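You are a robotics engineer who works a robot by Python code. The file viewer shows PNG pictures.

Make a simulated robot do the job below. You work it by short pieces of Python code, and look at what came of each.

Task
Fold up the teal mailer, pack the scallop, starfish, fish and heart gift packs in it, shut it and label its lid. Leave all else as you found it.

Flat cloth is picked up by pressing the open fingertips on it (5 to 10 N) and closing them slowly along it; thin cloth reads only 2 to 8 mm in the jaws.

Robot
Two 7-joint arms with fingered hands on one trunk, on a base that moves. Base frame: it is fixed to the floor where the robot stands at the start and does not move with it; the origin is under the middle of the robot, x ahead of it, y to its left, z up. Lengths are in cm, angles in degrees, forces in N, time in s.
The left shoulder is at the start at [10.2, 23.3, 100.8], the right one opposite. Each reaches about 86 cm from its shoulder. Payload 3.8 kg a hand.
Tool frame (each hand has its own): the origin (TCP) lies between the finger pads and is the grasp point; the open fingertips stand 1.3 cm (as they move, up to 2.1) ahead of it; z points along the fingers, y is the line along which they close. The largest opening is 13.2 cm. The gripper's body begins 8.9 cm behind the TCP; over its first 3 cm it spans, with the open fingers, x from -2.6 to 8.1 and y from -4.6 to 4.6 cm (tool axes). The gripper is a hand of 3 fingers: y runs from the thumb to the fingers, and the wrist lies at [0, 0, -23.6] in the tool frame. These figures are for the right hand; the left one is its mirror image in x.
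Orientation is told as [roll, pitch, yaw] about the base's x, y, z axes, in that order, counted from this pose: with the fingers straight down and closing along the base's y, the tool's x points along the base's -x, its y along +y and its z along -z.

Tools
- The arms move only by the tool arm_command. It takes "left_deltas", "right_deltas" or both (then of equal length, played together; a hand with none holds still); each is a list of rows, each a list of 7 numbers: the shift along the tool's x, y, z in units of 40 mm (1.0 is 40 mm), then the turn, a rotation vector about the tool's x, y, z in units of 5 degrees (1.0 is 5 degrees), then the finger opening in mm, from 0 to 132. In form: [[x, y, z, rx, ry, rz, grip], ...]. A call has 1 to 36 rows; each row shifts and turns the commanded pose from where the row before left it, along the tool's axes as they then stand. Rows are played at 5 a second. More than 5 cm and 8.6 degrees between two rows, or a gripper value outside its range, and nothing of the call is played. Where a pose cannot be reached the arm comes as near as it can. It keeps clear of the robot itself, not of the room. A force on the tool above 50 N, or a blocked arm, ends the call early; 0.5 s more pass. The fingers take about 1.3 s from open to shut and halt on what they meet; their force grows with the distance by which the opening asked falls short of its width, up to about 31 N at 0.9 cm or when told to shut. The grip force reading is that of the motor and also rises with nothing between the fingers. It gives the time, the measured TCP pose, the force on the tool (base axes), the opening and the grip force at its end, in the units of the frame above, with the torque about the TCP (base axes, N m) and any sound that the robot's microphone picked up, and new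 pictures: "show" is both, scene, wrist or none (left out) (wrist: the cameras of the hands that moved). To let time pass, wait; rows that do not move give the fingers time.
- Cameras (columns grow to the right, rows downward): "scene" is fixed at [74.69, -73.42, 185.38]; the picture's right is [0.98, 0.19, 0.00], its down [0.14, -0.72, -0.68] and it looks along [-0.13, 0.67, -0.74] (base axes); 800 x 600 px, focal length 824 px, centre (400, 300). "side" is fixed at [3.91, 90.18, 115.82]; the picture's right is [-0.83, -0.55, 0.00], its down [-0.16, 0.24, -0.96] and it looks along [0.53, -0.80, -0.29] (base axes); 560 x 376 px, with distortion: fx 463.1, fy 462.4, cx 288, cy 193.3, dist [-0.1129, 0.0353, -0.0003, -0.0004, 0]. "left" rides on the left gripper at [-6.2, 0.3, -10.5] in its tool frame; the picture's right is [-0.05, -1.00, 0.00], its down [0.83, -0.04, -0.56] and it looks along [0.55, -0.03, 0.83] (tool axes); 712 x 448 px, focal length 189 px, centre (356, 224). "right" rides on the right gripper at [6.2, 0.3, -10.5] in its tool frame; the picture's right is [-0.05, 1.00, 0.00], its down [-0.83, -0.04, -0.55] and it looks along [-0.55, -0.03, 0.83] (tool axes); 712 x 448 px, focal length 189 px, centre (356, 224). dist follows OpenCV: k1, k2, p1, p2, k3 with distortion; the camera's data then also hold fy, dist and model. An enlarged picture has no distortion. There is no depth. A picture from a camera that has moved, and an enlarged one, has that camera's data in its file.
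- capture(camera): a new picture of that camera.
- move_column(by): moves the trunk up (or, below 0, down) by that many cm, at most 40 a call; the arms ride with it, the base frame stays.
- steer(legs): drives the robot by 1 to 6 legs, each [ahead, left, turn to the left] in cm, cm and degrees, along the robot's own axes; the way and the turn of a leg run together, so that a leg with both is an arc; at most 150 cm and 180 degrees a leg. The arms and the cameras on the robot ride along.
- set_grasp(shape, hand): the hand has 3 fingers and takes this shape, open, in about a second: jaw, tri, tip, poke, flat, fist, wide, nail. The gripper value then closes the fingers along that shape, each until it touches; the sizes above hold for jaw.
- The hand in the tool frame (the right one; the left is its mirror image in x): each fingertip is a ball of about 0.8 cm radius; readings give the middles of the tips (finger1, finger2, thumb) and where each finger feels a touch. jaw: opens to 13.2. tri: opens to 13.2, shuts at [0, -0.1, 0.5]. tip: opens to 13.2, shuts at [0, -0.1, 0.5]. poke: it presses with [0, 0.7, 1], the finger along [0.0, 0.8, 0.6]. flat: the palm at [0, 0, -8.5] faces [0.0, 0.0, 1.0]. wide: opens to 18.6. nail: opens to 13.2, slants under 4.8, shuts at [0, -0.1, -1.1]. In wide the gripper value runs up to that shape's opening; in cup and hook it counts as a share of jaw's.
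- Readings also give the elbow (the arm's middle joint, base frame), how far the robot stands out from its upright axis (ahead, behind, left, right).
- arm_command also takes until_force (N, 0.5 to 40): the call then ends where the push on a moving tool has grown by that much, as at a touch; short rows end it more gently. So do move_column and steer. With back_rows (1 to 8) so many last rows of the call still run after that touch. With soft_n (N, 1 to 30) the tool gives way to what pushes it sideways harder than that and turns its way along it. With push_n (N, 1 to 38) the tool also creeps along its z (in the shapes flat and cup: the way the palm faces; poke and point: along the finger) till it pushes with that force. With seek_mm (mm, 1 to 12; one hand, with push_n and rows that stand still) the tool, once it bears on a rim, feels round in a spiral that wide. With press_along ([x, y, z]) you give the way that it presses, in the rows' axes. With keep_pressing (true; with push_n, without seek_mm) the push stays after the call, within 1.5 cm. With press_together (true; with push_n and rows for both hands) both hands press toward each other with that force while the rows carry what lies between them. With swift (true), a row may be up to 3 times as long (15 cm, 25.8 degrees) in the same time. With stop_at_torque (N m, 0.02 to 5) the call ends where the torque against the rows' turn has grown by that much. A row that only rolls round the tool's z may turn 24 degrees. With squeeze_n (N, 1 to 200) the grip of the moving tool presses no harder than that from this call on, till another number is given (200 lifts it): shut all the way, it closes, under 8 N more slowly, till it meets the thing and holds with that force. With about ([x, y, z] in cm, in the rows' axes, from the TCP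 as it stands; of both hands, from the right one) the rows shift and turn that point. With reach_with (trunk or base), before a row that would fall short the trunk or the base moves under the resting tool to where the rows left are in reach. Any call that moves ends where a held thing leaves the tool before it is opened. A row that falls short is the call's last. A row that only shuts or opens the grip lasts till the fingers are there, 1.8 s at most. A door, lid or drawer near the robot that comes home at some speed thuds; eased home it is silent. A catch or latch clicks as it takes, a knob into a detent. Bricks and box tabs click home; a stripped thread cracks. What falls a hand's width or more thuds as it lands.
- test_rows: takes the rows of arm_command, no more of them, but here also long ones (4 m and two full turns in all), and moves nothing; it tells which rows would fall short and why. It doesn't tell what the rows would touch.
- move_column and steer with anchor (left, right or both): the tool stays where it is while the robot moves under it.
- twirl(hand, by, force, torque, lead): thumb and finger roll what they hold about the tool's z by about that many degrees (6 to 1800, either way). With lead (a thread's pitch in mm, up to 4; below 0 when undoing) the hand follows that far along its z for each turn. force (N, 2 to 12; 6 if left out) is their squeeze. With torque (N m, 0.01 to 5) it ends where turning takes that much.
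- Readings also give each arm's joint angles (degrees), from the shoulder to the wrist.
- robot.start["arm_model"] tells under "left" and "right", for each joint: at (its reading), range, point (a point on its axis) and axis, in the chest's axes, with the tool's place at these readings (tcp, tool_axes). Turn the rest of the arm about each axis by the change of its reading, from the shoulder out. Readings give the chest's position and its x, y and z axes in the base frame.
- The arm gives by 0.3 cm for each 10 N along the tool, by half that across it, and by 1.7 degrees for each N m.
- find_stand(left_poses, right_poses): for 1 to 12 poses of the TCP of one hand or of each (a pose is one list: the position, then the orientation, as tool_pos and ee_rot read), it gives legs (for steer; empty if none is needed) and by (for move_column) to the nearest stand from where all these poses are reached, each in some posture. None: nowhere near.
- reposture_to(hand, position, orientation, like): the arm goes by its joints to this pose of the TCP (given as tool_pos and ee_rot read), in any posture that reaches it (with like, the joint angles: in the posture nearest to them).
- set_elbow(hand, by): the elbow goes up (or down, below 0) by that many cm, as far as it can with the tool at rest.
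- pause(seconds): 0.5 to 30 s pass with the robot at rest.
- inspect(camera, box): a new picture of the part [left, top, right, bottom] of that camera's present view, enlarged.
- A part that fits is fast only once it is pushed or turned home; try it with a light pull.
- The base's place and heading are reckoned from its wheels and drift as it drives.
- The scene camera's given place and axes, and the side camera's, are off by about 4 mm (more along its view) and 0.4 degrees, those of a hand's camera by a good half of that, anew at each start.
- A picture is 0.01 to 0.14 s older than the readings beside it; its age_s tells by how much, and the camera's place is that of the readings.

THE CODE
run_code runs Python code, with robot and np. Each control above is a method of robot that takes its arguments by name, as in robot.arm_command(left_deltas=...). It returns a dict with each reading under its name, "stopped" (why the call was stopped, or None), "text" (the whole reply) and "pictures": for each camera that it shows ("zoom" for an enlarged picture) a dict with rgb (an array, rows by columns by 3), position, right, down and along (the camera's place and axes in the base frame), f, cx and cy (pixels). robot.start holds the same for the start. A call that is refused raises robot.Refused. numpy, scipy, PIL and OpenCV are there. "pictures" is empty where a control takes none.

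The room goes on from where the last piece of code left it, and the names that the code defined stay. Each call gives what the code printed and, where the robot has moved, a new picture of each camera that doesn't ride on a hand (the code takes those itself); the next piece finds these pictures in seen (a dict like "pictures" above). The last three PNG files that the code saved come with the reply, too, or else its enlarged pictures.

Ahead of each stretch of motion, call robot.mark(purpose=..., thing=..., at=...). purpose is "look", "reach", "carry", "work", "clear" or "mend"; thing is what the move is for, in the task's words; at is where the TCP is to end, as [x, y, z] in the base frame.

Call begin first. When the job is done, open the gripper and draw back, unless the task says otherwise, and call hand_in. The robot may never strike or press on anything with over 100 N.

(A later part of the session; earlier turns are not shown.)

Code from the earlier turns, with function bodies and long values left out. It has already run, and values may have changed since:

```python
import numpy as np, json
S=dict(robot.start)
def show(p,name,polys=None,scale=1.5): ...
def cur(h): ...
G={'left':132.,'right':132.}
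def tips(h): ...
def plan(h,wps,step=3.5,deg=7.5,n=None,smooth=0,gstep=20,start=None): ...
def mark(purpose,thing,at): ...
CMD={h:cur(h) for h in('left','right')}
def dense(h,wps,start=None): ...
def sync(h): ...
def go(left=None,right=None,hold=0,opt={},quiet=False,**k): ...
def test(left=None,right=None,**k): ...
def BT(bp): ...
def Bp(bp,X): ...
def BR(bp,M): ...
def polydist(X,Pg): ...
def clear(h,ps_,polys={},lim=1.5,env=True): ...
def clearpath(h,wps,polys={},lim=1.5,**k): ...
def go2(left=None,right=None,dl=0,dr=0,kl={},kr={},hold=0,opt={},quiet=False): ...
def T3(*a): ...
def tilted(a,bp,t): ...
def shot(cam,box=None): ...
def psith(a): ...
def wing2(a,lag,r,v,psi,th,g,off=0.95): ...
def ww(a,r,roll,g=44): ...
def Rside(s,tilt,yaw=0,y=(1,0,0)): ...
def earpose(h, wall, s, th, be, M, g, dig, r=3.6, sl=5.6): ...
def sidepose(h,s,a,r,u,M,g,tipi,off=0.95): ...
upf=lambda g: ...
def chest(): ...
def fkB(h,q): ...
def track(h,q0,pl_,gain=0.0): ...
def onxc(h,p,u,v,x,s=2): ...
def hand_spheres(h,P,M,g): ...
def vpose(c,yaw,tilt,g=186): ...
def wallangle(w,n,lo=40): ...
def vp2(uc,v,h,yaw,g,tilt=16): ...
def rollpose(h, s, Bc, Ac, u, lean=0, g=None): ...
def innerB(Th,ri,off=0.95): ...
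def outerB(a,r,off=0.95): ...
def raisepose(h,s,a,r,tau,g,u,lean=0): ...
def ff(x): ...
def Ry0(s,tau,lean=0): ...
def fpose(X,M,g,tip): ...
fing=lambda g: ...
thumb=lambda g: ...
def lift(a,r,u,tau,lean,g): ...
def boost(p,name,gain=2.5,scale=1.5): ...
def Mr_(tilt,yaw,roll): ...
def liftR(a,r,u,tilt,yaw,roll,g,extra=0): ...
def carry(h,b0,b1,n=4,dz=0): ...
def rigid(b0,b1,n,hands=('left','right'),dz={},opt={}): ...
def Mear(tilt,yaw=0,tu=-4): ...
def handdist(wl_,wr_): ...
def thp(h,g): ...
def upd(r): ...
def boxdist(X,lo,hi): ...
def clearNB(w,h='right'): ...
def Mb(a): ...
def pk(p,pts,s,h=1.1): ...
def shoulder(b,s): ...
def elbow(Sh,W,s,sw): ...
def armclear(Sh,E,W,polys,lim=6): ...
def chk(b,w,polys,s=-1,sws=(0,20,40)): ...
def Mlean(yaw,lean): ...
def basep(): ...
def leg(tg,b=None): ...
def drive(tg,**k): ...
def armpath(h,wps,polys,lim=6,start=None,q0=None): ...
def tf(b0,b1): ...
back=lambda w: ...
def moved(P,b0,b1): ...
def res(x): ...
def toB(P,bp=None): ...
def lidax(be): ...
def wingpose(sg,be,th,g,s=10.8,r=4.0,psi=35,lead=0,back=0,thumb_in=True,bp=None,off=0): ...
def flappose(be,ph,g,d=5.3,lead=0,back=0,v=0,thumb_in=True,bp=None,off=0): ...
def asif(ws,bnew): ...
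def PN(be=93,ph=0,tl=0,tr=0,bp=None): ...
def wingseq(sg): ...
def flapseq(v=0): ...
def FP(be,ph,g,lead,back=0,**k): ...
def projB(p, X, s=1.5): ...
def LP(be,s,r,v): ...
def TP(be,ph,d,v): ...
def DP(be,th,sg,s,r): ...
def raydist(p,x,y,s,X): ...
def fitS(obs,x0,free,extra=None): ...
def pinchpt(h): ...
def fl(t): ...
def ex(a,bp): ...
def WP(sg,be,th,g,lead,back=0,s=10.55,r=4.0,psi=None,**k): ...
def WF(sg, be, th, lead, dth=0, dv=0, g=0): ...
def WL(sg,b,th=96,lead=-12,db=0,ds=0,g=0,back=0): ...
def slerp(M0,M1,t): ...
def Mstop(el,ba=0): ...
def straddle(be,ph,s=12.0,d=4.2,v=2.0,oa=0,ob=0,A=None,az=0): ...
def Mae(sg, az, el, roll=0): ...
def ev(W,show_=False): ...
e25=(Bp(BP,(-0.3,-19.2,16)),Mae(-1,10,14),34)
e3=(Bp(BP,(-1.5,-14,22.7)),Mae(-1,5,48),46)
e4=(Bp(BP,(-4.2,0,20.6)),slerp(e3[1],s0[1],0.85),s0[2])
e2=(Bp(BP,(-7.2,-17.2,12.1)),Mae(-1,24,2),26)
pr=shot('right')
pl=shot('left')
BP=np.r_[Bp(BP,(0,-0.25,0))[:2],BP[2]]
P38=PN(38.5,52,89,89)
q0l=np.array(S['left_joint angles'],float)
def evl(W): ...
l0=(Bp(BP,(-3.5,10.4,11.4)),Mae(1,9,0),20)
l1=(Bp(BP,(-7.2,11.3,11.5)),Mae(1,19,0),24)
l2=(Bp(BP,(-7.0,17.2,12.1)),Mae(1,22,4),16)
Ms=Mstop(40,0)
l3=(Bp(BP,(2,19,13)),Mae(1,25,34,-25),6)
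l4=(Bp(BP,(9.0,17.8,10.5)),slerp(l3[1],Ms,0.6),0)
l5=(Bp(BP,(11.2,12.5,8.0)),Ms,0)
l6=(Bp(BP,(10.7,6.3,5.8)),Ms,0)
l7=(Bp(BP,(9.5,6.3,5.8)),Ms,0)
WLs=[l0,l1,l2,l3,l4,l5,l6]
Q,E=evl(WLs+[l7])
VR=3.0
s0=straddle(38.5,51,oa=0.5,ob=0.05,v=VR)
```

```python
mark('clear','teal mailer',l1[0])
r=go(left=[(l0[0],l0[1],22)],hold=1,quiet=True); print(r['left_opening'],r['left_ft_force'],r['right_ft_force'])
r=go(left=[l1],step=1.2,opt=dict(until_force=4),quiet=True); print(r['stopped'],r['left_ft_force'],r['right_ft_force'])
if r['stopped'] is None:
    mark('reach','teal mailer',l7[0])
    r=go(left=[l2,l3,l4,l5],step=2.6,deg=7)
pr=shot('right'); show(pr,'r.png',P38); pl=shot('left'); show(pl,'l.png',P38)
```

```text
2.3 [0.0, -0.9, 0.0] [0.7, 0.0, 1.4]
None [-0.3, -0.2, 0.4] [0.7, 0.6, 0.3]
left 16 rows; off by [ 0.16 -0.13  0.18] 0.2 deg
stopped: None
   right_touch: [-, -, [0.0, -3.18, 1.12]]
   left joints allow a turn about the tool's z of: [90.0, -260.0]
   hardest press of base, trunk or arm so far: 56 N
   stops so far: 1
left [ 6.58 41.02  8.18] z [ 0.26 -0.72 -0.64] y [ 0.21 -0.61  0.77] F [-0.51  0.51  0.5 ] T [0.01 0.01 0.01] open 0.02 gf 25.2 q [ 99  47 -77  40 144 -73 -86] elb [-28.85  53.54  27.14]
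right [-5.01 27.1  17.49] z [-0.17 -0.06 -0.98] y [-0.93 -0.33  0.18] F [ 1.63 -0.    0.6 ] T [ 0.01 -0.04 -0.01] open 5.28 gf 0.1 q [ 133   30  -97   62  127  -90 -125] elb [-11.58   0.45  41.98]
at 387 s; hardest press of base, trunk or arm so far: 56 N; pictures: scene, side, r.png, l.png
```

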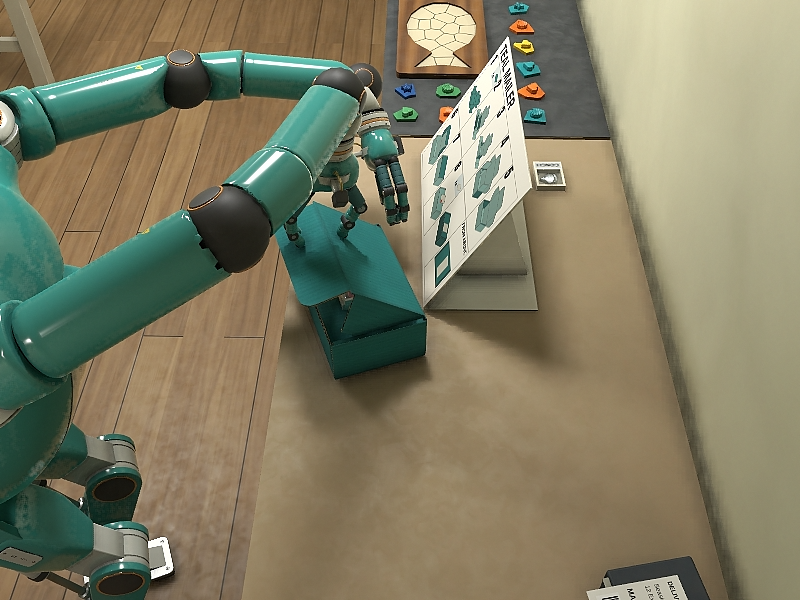

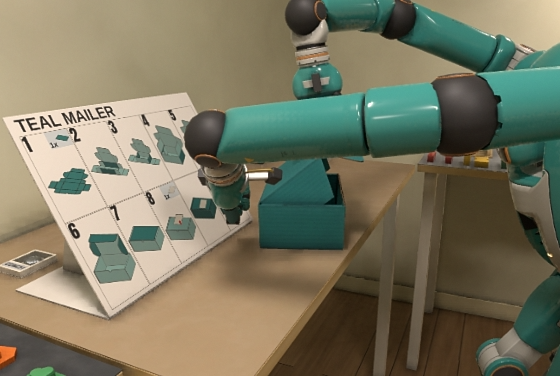

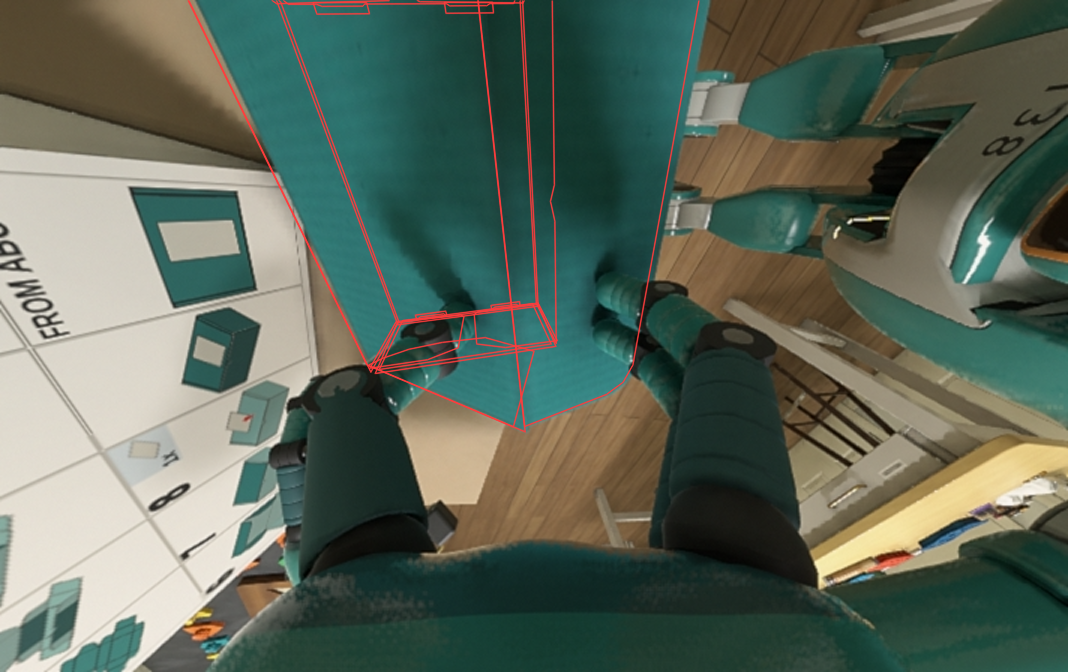

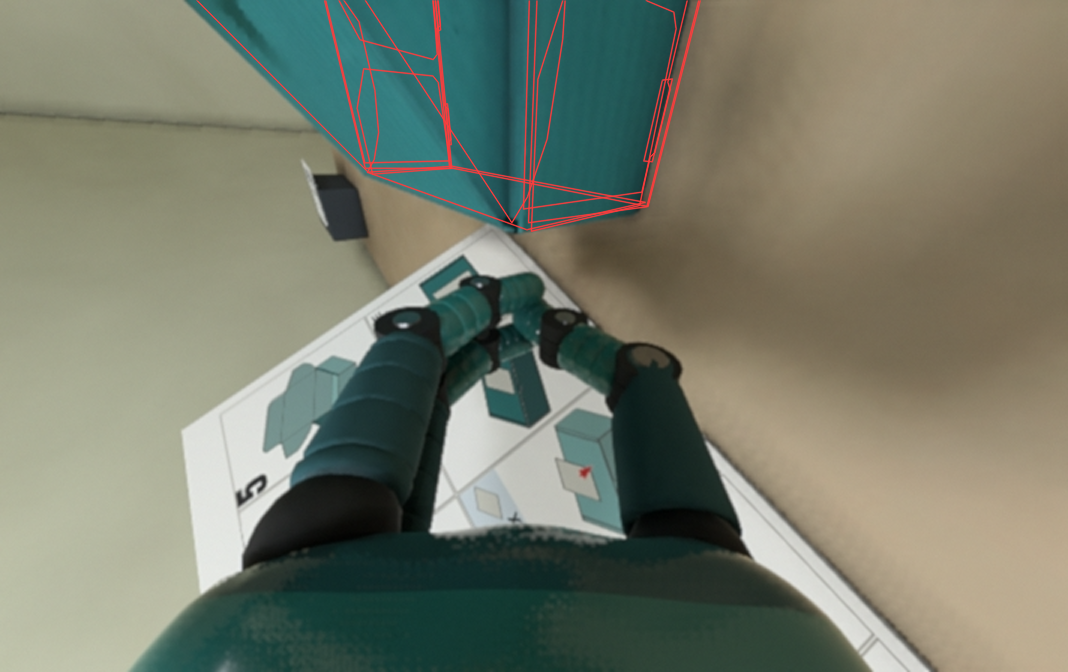

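```python
l7=(Bp(BP,(9.9,6.3,5.8)),Ms,0)
mark('reach','teal mailer',l7[0])
r=go(left=[l6,l7],step=1.5,opt=dict(until_force=2.0),quiet=True); print(r['stopped'],r['left_ft_force'],toB(cur('left')[0]),r.get('left_touch'))
tk=[straddle(38,p_,v=VR) for p_ in (58,70,82,94,101,107)]
test(right=tk)
mark('work','teal mailer',straddle(22,107,v=VR)[0])
r=go(right=tk,step=0.7,deg=4,gstep=3,opt=dict(until_force=14))
print([toB(t).round(2) for t in tips('right')])
Pn=PN(38,107,89,89)
pr=shot('right'); show(pr,'r.png',Pn)
zs=shot('scene',[250,180,450,400]); show(zs,'zs.png',None,1.0)
```

```text
None [0.9, 0.4, 0.4] [10.03  6.34  5.88] [[-1.92, 1.9, -1.02], None, None]
4 rows: ['every row is in reach']
>> stopped: stopped in row 10 (right hand): the held thing left the tool; the commanded pose is now the measured one
right 10 rows; off by [-0.23  0.05  0.36] 5.0 deg
stopped: stopped in row 10 (right hand): the held thing left the tool; the commanded pose is now the measured one
   left_touch: [[-1.85, 1.9, -1.1], -, -]
   right_touch: [[1.09, 2.82, 1.28], [-1.2, 2.76, 1.36], [-0.01, -1.9, 0.82]]
   right joints allow a turn about the tool's z of: [280.0, -80.0]
   hardest press of base, trunk or arm so far: 56 N
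   stops so far: 1
   stopped in row 10 (right hand): the held thing left the tool; the commanded pose is now the measured one
left [ 7.38 34.95  5.88] z [ 0.26 -0.72 -0.64] y [ 0.22 -0.6   0.77] F [2.11 1.43 0.1 ] T [-0.02  0.04  0.02] open 0.02 gf 25.1 q [ 96  44 -72  49 137 -65 -79] elb [-28.42  52.48  25.25]
right [-4.75 27.23 15.5 ] z [ 0.39  0.14 -0.91] y [-0.86 -0.3  -0.41] F [-2.14  0.    1.7 ] T [-0.06  0.1   0.02] open 4.0 gf 4.6 q [ 145   38 -109  101   96  -61  -90] elb [-13.46  -3.95  48.81]
[array([-6.28,  1.97, 13.89]), array([-6.36,  4.26, 13.94]), array([-1.36,  3.16, 16.28])]
at 393 s; hardest press of base, trunk or arm so far: 56 N; pictures: scene, side, r.png, zs.png
```

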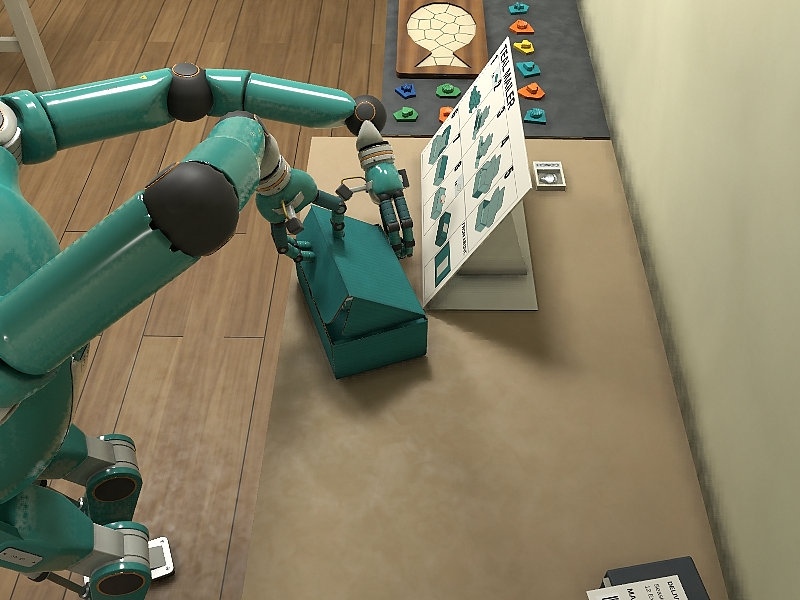

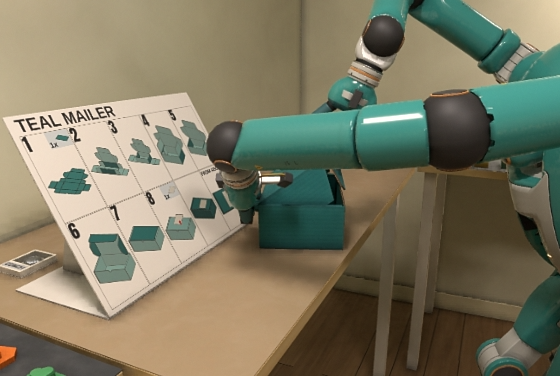

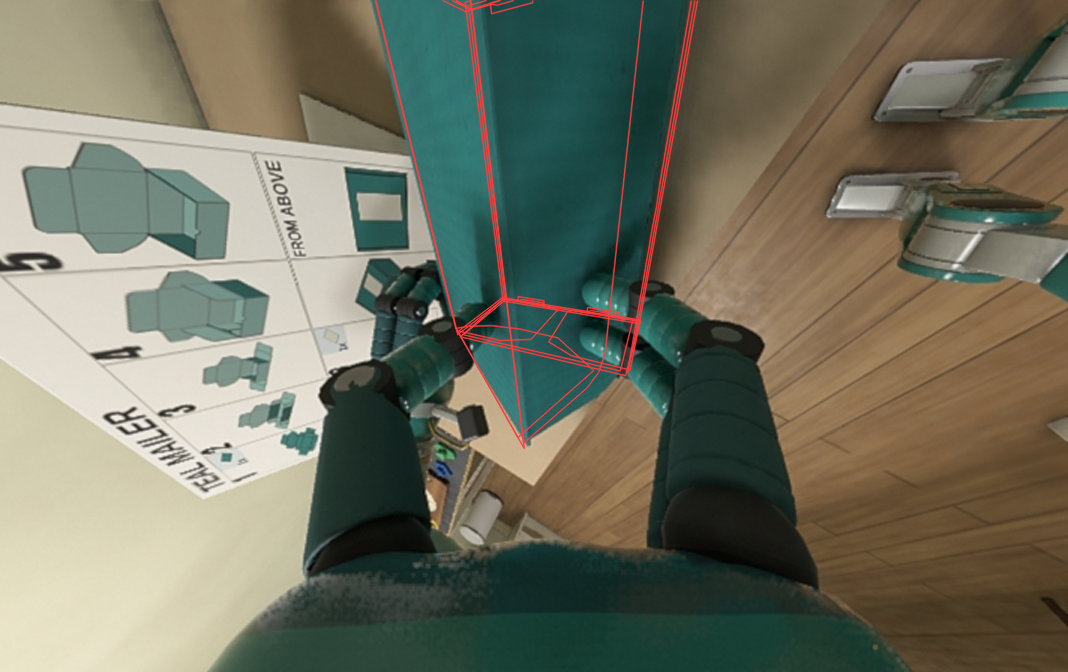

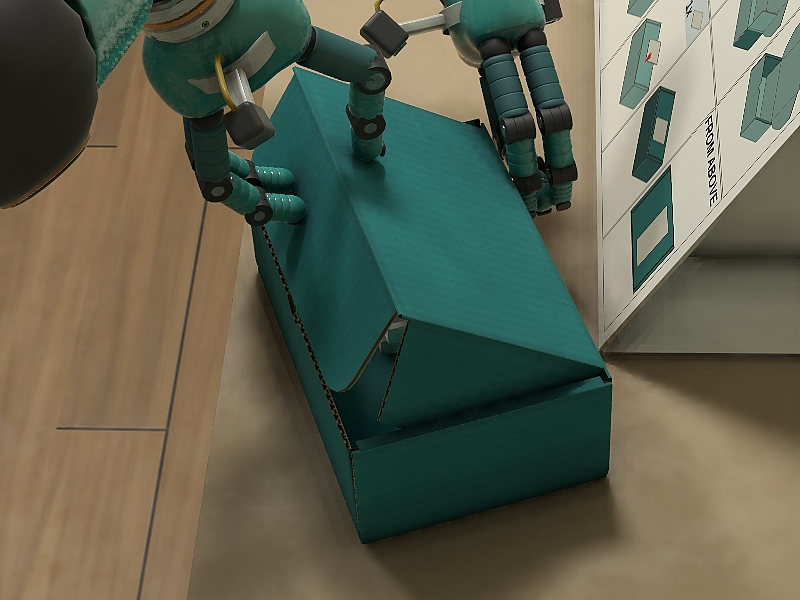

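```python
print(G['right'],CMD['right'][0]); sync('right')
SL=12.3
tk=[straddle(38,p_,v=VR,s=SL) for p_ in (101,108)]+[straddle(34,109,v=VR,s=SL)]
print([round(t[2]) for t in tk])
G['right']=40
test(right=tk+[straddle(22,107,v=VR,s=SL)])
r=go(right=tk,step=0.6,deg=3.5,gstep=3,opt=dict(until_force=14))
print([toB(t).round(2) for t in tips('right')])
Pn=PN(34,109,89,89)
pr=shot('right'); show(pr,'r.png',Pn)
zs=shot('scene',[250,180,450,400]); show(zs,'zs.png',None,1.0)
```

```text
39.29496867791768 [-4.7  27.23 15.44]
[40, 38, 38]
2 rows: ['every row is in reach']
right 5 rows; off by [-0.19  0.13 -0.1 ] 0.3 deg
stopped: None
   left_touch: [[-1.85, 1.91, -1.01], -, -]
   right_touch: [[1.05, 2.62, 1.44], [-1.26, 2.58, 1.43], [-0.06, -1.84, 0.6]]
   right joints allow a turn about the tool's z of: [270.0, -110.0]
   hardest press of base, trunk or arm so far: 56 N
   stops so far: 1
left [ 7.38 34.95  5.87] z [ 0.26 -0.72 -0.64] y [ 0.22 -0.6   0.77] F [2.66 0.61 1.1 ] T [-0.01  0.04 -0.01] open 0.02 gf 24.7 q [ 96  44 -72  48 137 -65 -79] elb [-28.33  52.35  25.42]
right [-5.23 27.13 14.24] z [ 0.57  0.2  -0.79] y [-0.75 -0.27 -0.61] F [-1.33 -0.56  3.2 ] T [ 0.01  0.08 -0.01] open 3.7 gf 1.9 q [ 148   35 -114  112   76  -59  -68] elb [-14.61  -2.48  49.94]
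[array([-6.35,  1.99, 12.19]), array([-6.32,  4.42, 12.15]), array([-2.24,  3.14, 15.5 ])]
at 394 s; hardest press of base, trunk or arm so far: 56 N; pictures: scene, side, r.png, zs.png
```

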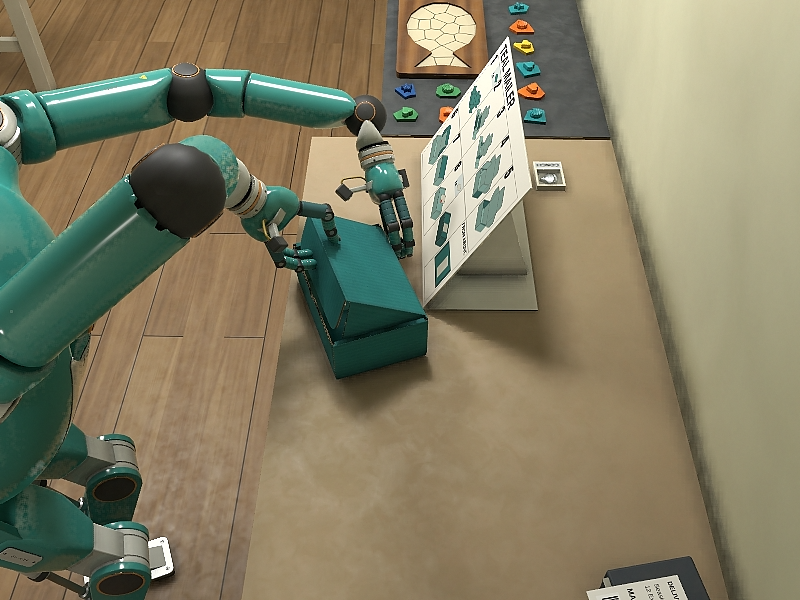

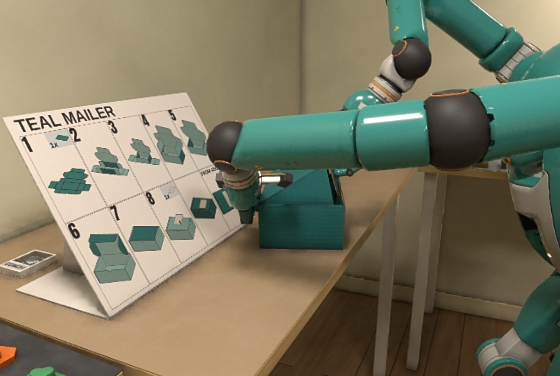

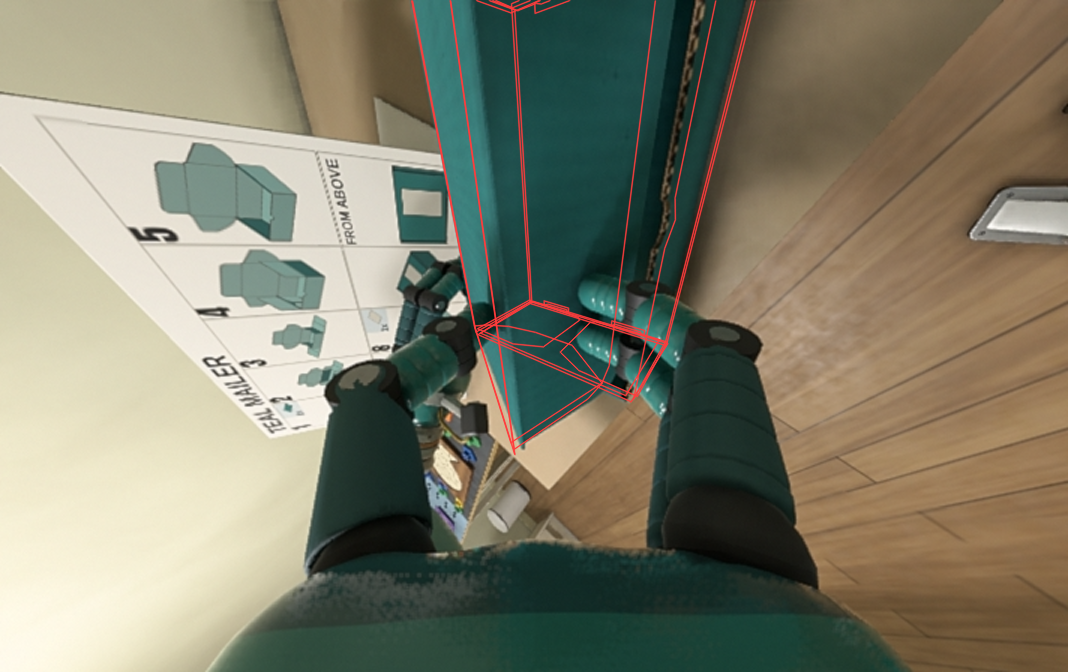

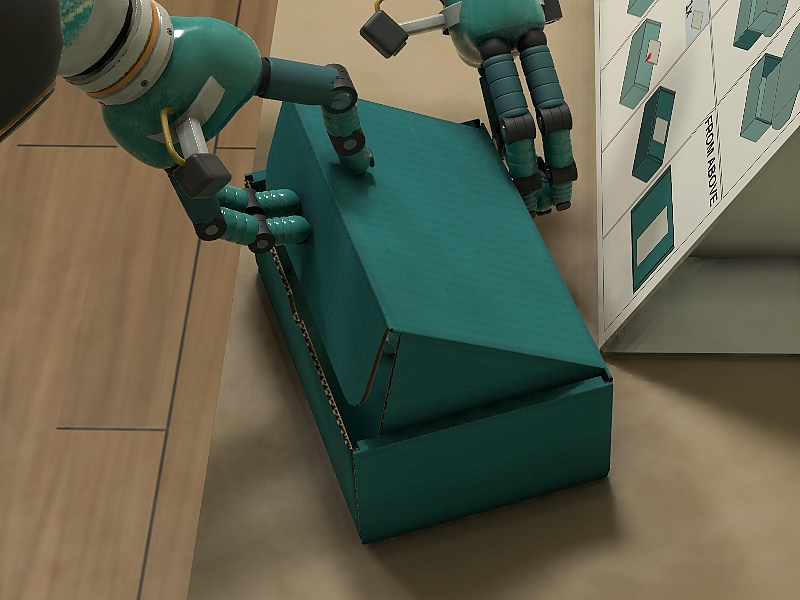

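```python
tk=[straddle(b,p_,v=VR,s=SL) for b,p_ in ((29.5,108),(25,107))]
r=go(right=tk,step=0.6,deg=3.0,gstep=3,opt=dict(until_force=6))
print([toB(t).round(2) for t in tips('right')])
Pn=PN(25,107,89,89)
pr=shot('right'); show(pr,'r.png',None)
zs=shot('scene',[250,180,450,400]); show(zs,'zs.png',None,1.0)
```

```text
right 4 rows; off by [-0.21 -0.05 -0.05] 0.4 deg
stopped: None
   left_touch: [[-1.97, 1.8, -1.01], -, -]
   right_touch: [[0.93, 2.69, 1.47], -, [-0.04, -2.0, 0.64]]
   right joints allow a turn about the tool's z of: [270.0, -130.0]
   hardest press of base, trunk or arm so far: 56 N
   stops so far: 1
left [ 7.38 34.95  5.88] z [ 0.26 -0.72 -0.64] y [ 0.22 -0.6   0.77] F [2.05 0.63 0.  ] T [-0.02  0.05 -0.01] open 0.02 gf 25.2 q [ 96  44 -72  48 137 -65 -79] elb [-28.51  52.64  25.28]
right [-6.1  26.64 12.34] z [ 0.67  0.24 -0.71] y [-0.66 -0.24 -0.71] F [-2.19 -0.29  2.4 ] T [-0.    0.09 -0.06] open 3.73 gf 1.5 q [ 147   31 -116  118   63  -64  -53] elb [-14.77  -0.31  48.84]
[array([-6.89,  1.73, 10.01]), array([-7.05,  4.22, 10.06]), array([-3.2 ,  3.05, 14.05])]
at 396 s; hardest press of base, trunk or arm so far: 56 N; pictures: scene, side, r.png, zs.png
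```

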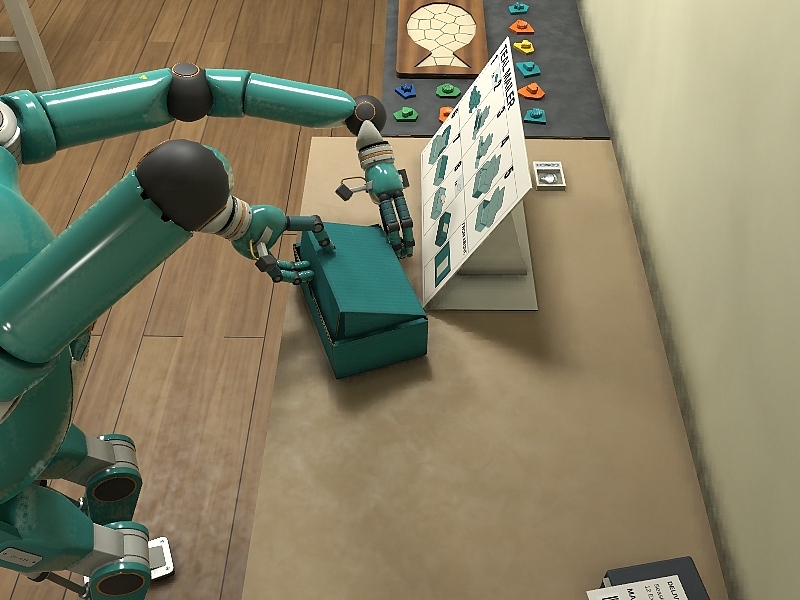

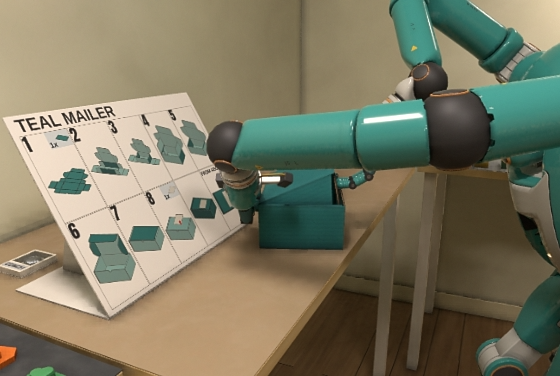

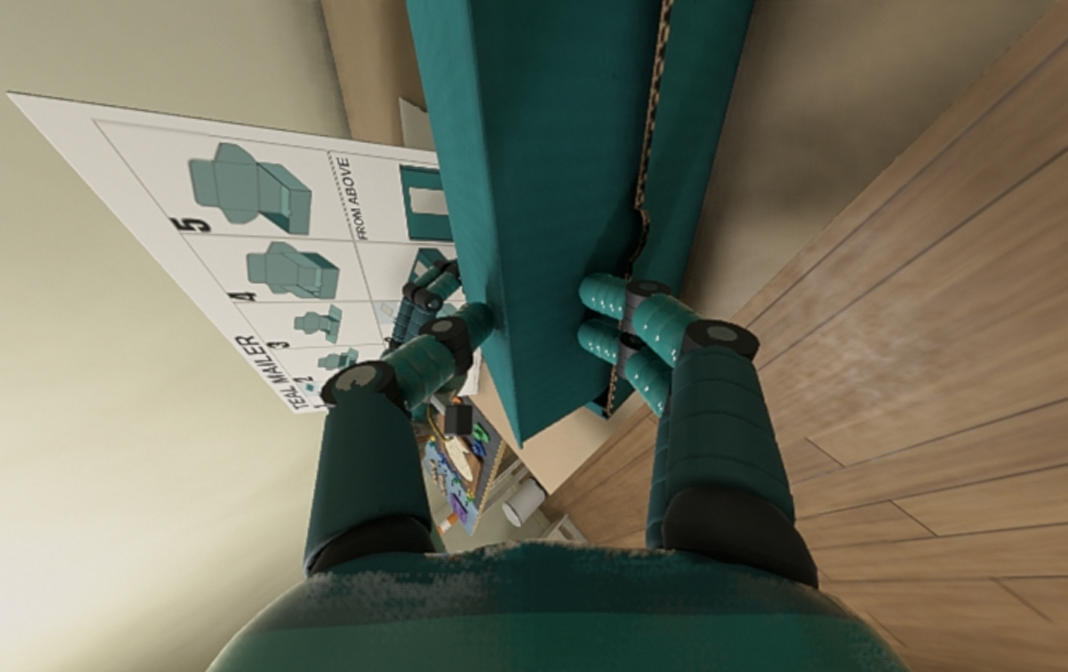

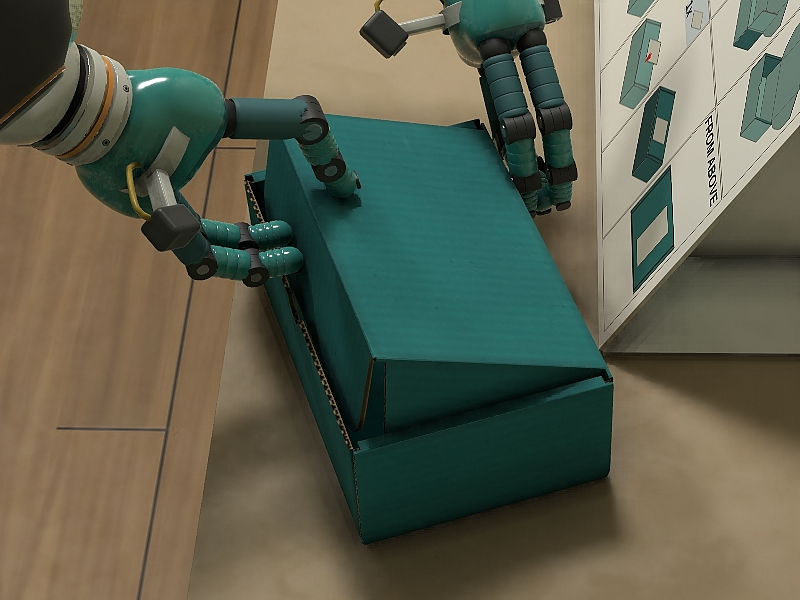

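```python
cl=[straddle(b,0,v=VR,s=SL,A=A) for b,A in ((23.5,(-8.3,10.5)),(20,(-9.4,10.8)),(14,(-9.7,10.3)),(8,(-9.8,9.3)),(3,(-9.8,8.4)))]
cl2=[straddle(b,0,v=VR,s=SL,A=A) for b,A in ((-4,(-9.8,7.0)),)]
print([round(t[2]) for t in cl+cl2])
test(right=cl+cl2)
for w_,b in zip(cl,(23.5,20,14,8,3)): print(clear('right',w_,PN(b,93,89,89),lim=1.2))
mark('work','teal mailer',cl2[-1][0])
r=go(right=cl,step=0.7,deg=4,gstep=4,opt=dict(until_force=12))
print([toB(t).round(2) for t in tips('right')])
zs=shot('scene',[250,180,450,400]); show(zs,'zs.png',None,1.0)
pr=shot('right'); show(pr,'r.png',None)
```

```text
[45, 47, 43, 40, 38, 37]
4 rows: ['every row is in reach']
{'L': (-0.2, 'thtip'), 'T': (0.5, 'f1tip')}
{'L': (-0.1, 'thtip')}
{'L': (-0.1, 'thtip')}
{'L': (-0.1, 'thtip')}
{'L': (-0.1, 'thtip')}
right 11 rows; off by [ 0.19  0.08 -0.03] 0.3 deg
stopped: None
   right_touch: [-, -, [-0.05, -3.25, 1.42]]
   right joints allow a turn about the tool's z of: [300.0, -80.0]
   hardest press of base, trunk or arm so far: 56 N
   stops so far: 1
left [ 7.37 34.94  5.87] z [ 0.26 -0.72 -0.64] y [ 0.21 -0.6   0.77] F [-0.55  0.31 -0.1 ] T [-0.01 -0.02  0.01] open 0.02 gf 24.3 q [ 96  44 -72  49 137 -64 -78] elb [-28.44  52.32  25.18]
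right [-7.61 26.1   9.42] z [ 0.21  0.07 -0.98] y [-0.92 -0.33 -0.22] F [ 0.8  -0.05  1.7 ] T [ 0.01 -0.07 -0.02] open 3.85 gf 0.1 q [ 139   36 -109  100  103  -60  -95] elb [-11.68  -2.48  45.45]
[array([-9.57,  1.75,  8.28]), array([-9.52,  4.25,  8.36]), array([-4.16,  3.03,  9.64])]
at 399 s; hardest press of base, trunk or arm so far: 56 N; pictures: scene, side, zs.png, r.png
```

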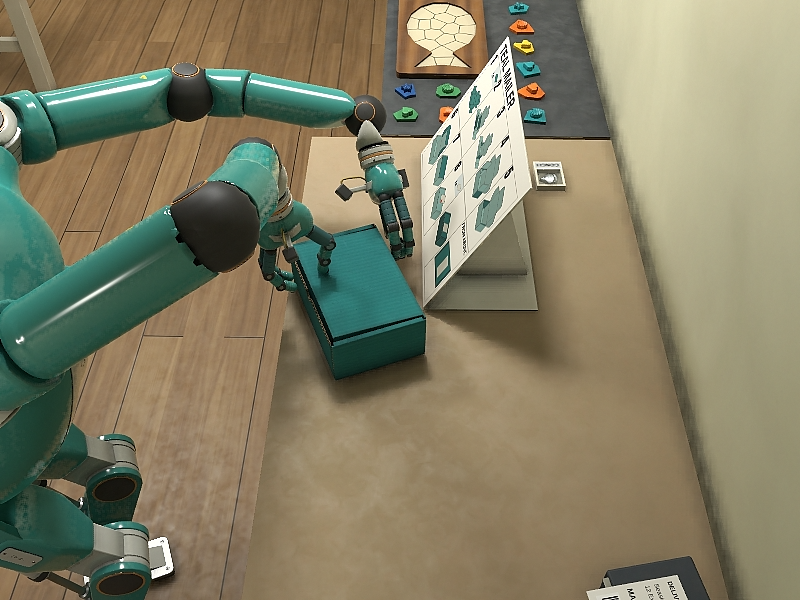

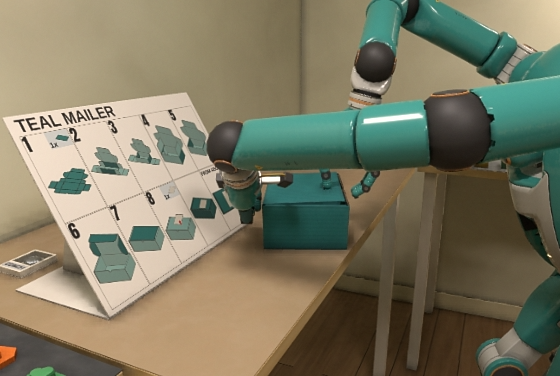

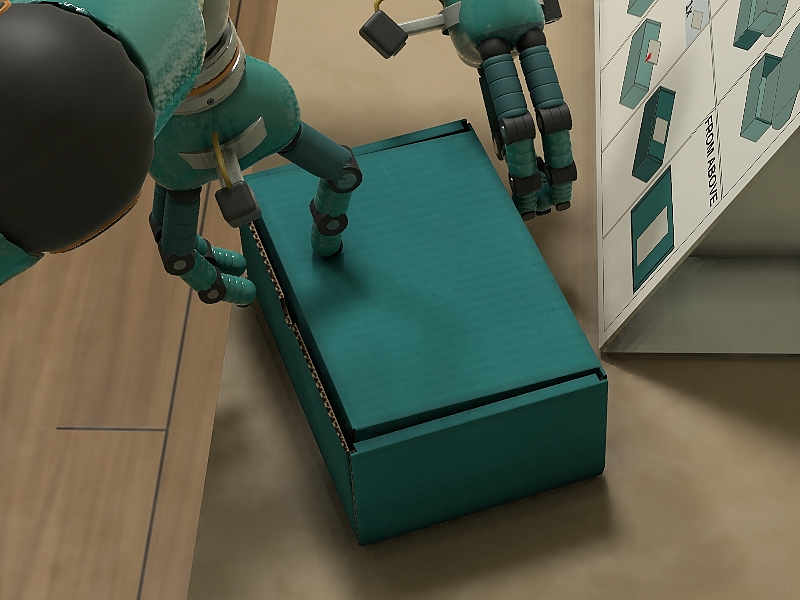

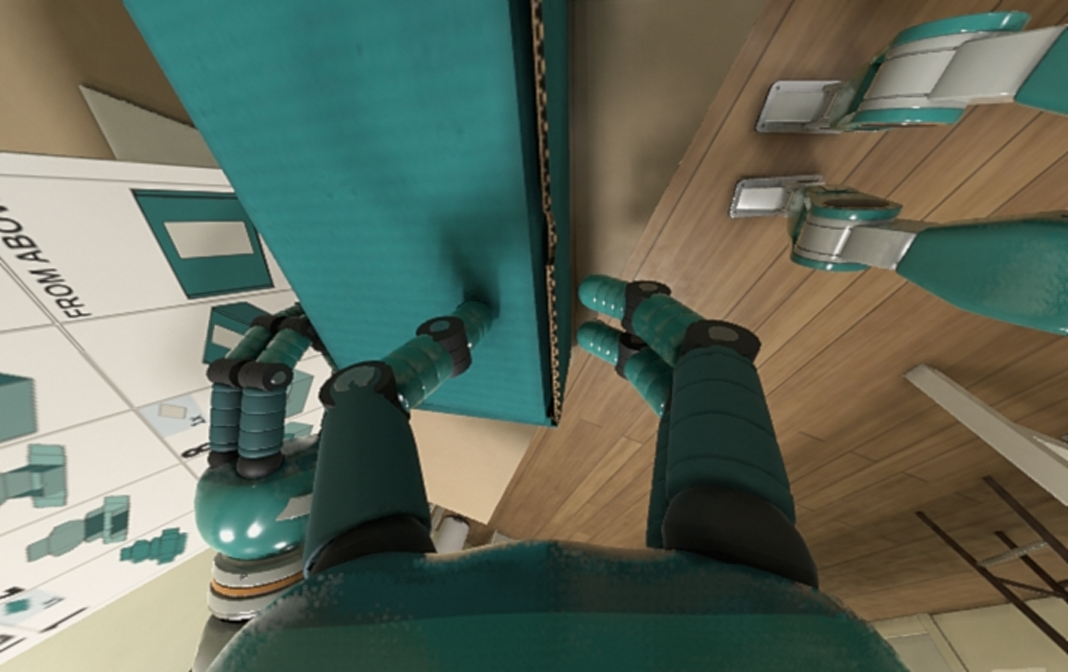

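```python
P0,M0=CMD['right']
r=go(right=[(P0+[0,0,-1.8],M0,G['right'])],step=0.25,opt=dict(until_force=8))
print([toB(t).round(2) for t in tips('right')]); print([l for l in r['text'].split('\n') if 'hear' in l or 'sound' in l])
zs=shot('scene',[250,180,450,400]); show(zs,'zs.png',None,1.0)
pr=shot('right'); show(pr,'r.png',None)
```

```text
>> stopped: stopped in row 8 (right hand): the force on the tool changed by as much as was asked; the commanded pose now lies on the row's line, as far along as the tool got
right 8 rows; off by [0.05 0.07 0.88] 0.9 deg
stopped: stopped in row 8 (right hand): the force on the tool changed by as much as was asked; the commanded pose now lies on the row's line, as far along as the tool got
   right_touch: [-, -, [-0.06, -3.11, 1.44]]
   right joints allow a turn about the tool's z of: [300.0, -80.0]
   hardest press of base, trunk or arm so far: 56 N
   stops so far: 1
   stopped in row 8 (right hand): the force on the tool changed by as much as was asked; the commanded pose now lies on the row's line, as far along as the tool got
left [ 7.35 34.93  5.85] z [ 0.26 -0.72 -0.64] y [ 0.21 -0.6   0.77] F [-0.19 -0.47 -0.6 ] T [-0.   -0.02 -0.03] open 0.02 gf 24.8 q [ 96  44 -72  49 137 -64 -78] elb [-28.44  52.43  25.46]
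right [-7.75 26.09  8.53] z [ 0.22  0.08 -0.97] y [-0.92 -0.32 -0.24] F [-0.18 -1.49  3.6 ] T [ 0.02 -0.06  0.02] open 3.69 gf 0.0 q [ 139   35 -110  100  102  -58  -93] elb [-11.82  -2.36  45.14]
[array([-9.69,  1.81,  7.35]), array([-9.64,  4.31,  7.44]), array([-4.48,  3.06,  8.76])]
[]
at 401 s; hardest press of base, trunk or arm so far: 56 N; pictures: scene, side, zs.png, r.png
```

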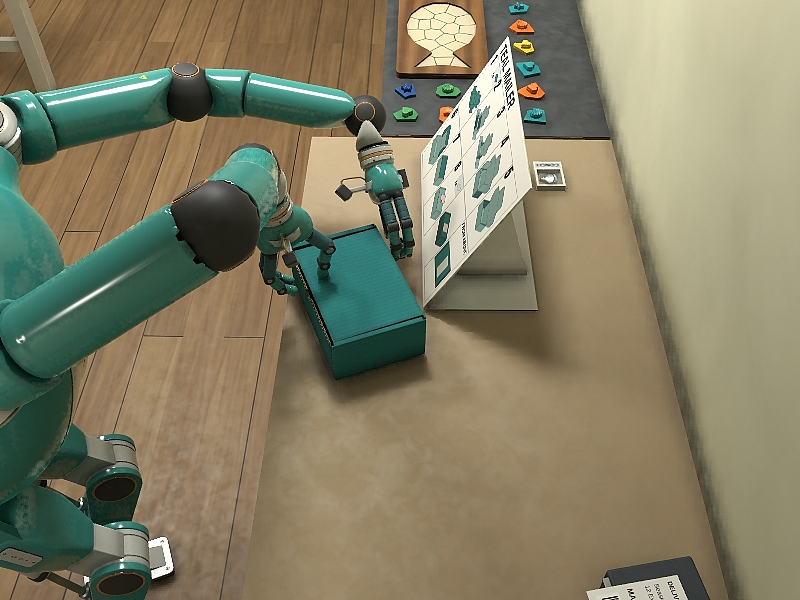

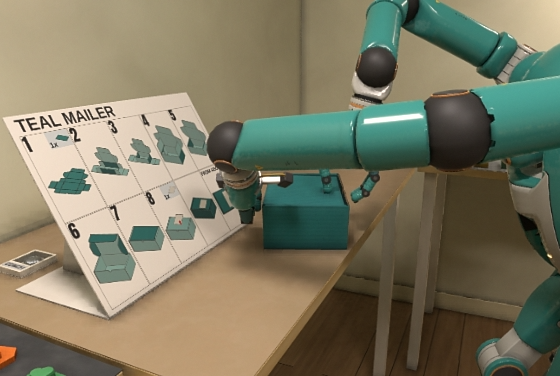

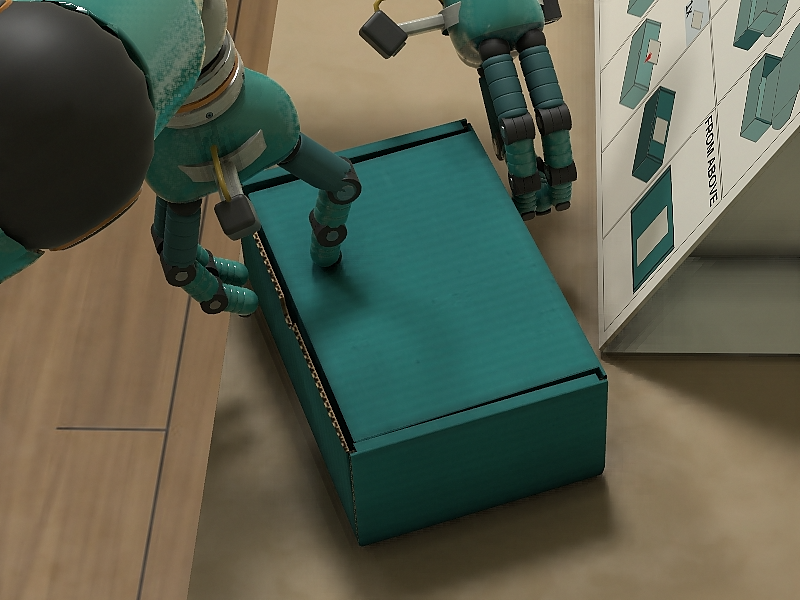

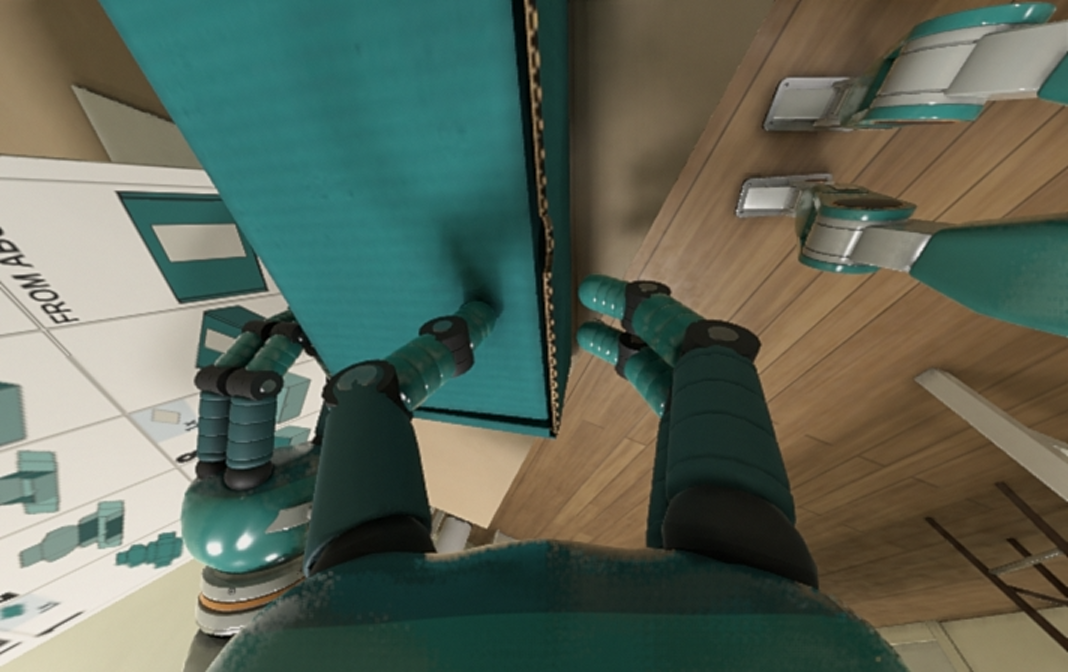

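```python
z1=shot('side',[222,120,292,170]); boost(z1,'z1.png',1.5,1.5)
z2=shot('scene',[575,530,735,600]); show(z2,'z2.png',None,1.0)
z3=shot('right',[50,110,200,320]); show(z3,'z3.png',None,1.5)
```

```text
at 401 s; hardest press of base, trunk or arm so far: 56 N; pictures: z1.png, z2.png, z3.png
```

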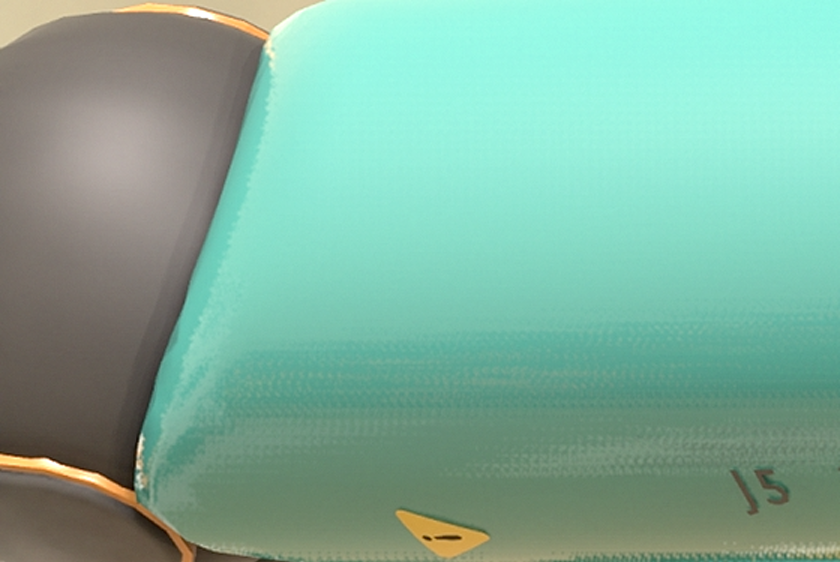

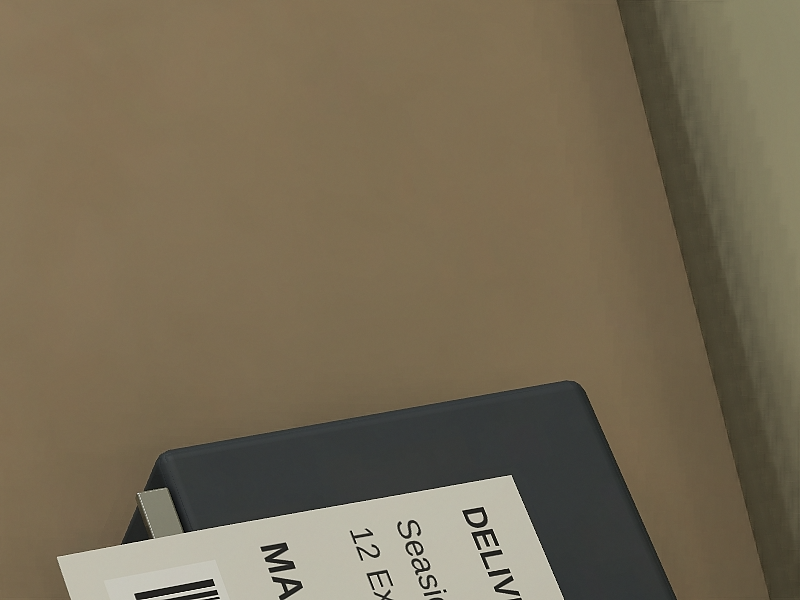

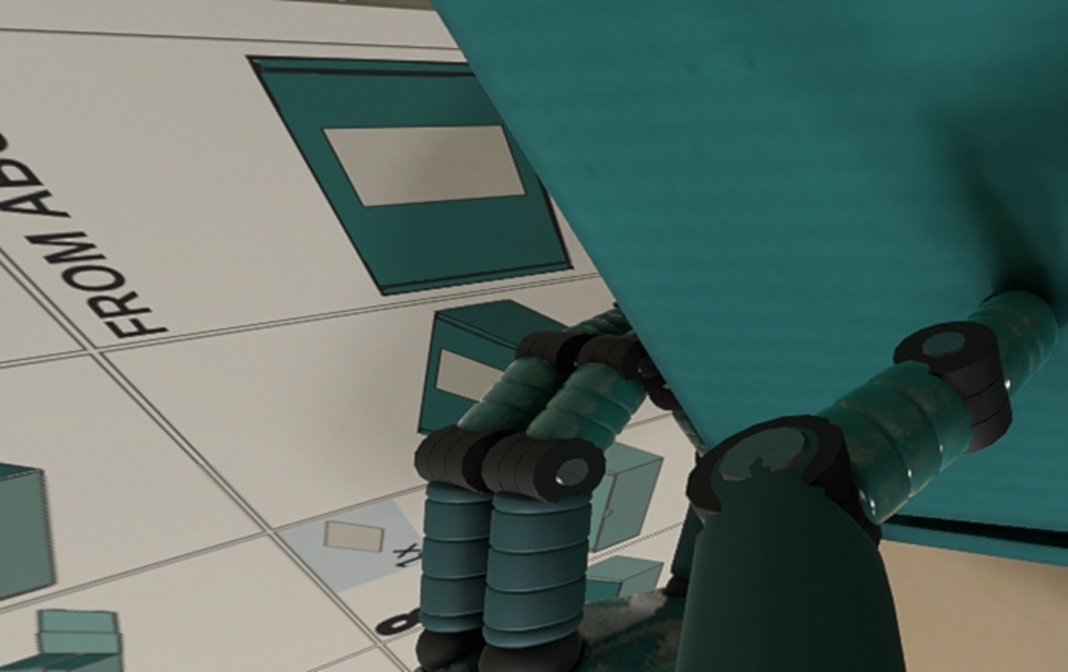

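```python
LA=9.6; la=np.array([np.cos(np.radians(LA)),np.sin(np.radians(LA)),0]); LN=np.array([30.35,-28.4,7.25])
def Mlab(az,pitch):
    a,p_=np.radians([az,pitch]); z=np.array([np.cos(a)*np.cos(p_),np.sin(a)*np.cos(p_),-np.sin(p_)])
    x=np.array([np.sin(a),-np.cos(a),0]); return np.c_[x,np.cross(z,x),z]
ML=Mlab(LA,18); print(ML)
g0=(Bp(BP,(-7.2,2.5,13)),cur('right')[1],37)
g1=(np.array([6,-2,17.]),Mlab(14,55),36)
g2=(LN-9*la+[0,1.0,4.0],Mlab(LA,22),36)
g3=(LN-3*la+[0,0,0.3],ML,36); g4=(LN+1.0*la+[0,0,0.15],ML,34)
W=[g0,g1,g2,g3,g4]
q0=np.array(S['right_joint angles'],float)
test(right=W); armpath('right',W,{}); Q=ev(W); print(Q[::2].round(0)); clearpath('right',W[1:],PN(0,90,89,89),lim=4,start=g0[:2])
lw=[(Bp(BP,(11,7.5,11)),Ms,0),(Bp(BP,(5,14,15)),Mstop(48,-5),0)]
test(left=lw); clearpath('left',lw,PN(0,90,89,89),lim=2)
```

```text
[[ 0.17 -0.3   0.94]
 [-0.99 -0.05  0.16]
 [ 0.   -0.95 -0.31]]
14 rows: ['every row is in reach']
right arm {} | last q [ 107.   83. -135.   69.  -60.  -27.    9.] elbow [-14. -31.  34.] min elbow h 34 qmin [ 107.   38. -142.   69.  -60.  -62. -109.] qmax [ 151.  112. -108.  126.  106.  -18.    9.]
[[ 142.   38. -108.  100.  106.  -62.  -96.]
 [ 145.   49. -112.  111.   99.  -60.  -94.]
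 [ 147.   62. -118.  119.   90.  -58.  -94.]
 [ 149.   75. -123.  125.   81.  -58.  -97.]
 [ 151.   89. -127.  126.   73.  -57. -105.]
 [ 147.  100. -131.  126.   59.  -51. -108.]
 [ 143.  109. -134.  121.   45.  -40. -108.]
 [ 138.  112. -138.  112.   24.  -25.  -95.]
 [ 130.  107. -142.   98.  -32.  -18.  -38.]
 [ 111.   90. -137.   80.  -55.  -29.   -0.]]
right {'F': (3.6, 'f2tip', '0/50'), 'L': (3.9, 'f2tip', '1/50'), 'T': (3.9, 'f2tip', '1/50'), 'star': (3.1, 'f2p', '47/50'), 'table': (3.2, 'f1p', '49/50'), 'label': (1.6, 'thtip', '50/50'), 'disp': (1.9, 'thtip', '50/50')}
3 rows: ['every row is in reach']
left {'B': (-0.1, 'f1m', '0/11'), 'L': (-0.1, 'f1m', '0/11'), 'eBl': (1.0, 'thm', '0/11'), 'Ol': (1.2, 'thm', '0/11'), 'Il': (1.8, 'thm', '0/11'), 'Dl': (1.8, 'thm', '1/11')}
at 401 s; hardest press of base, trunk or arm so far: 56 N; pictures: scene, side
```

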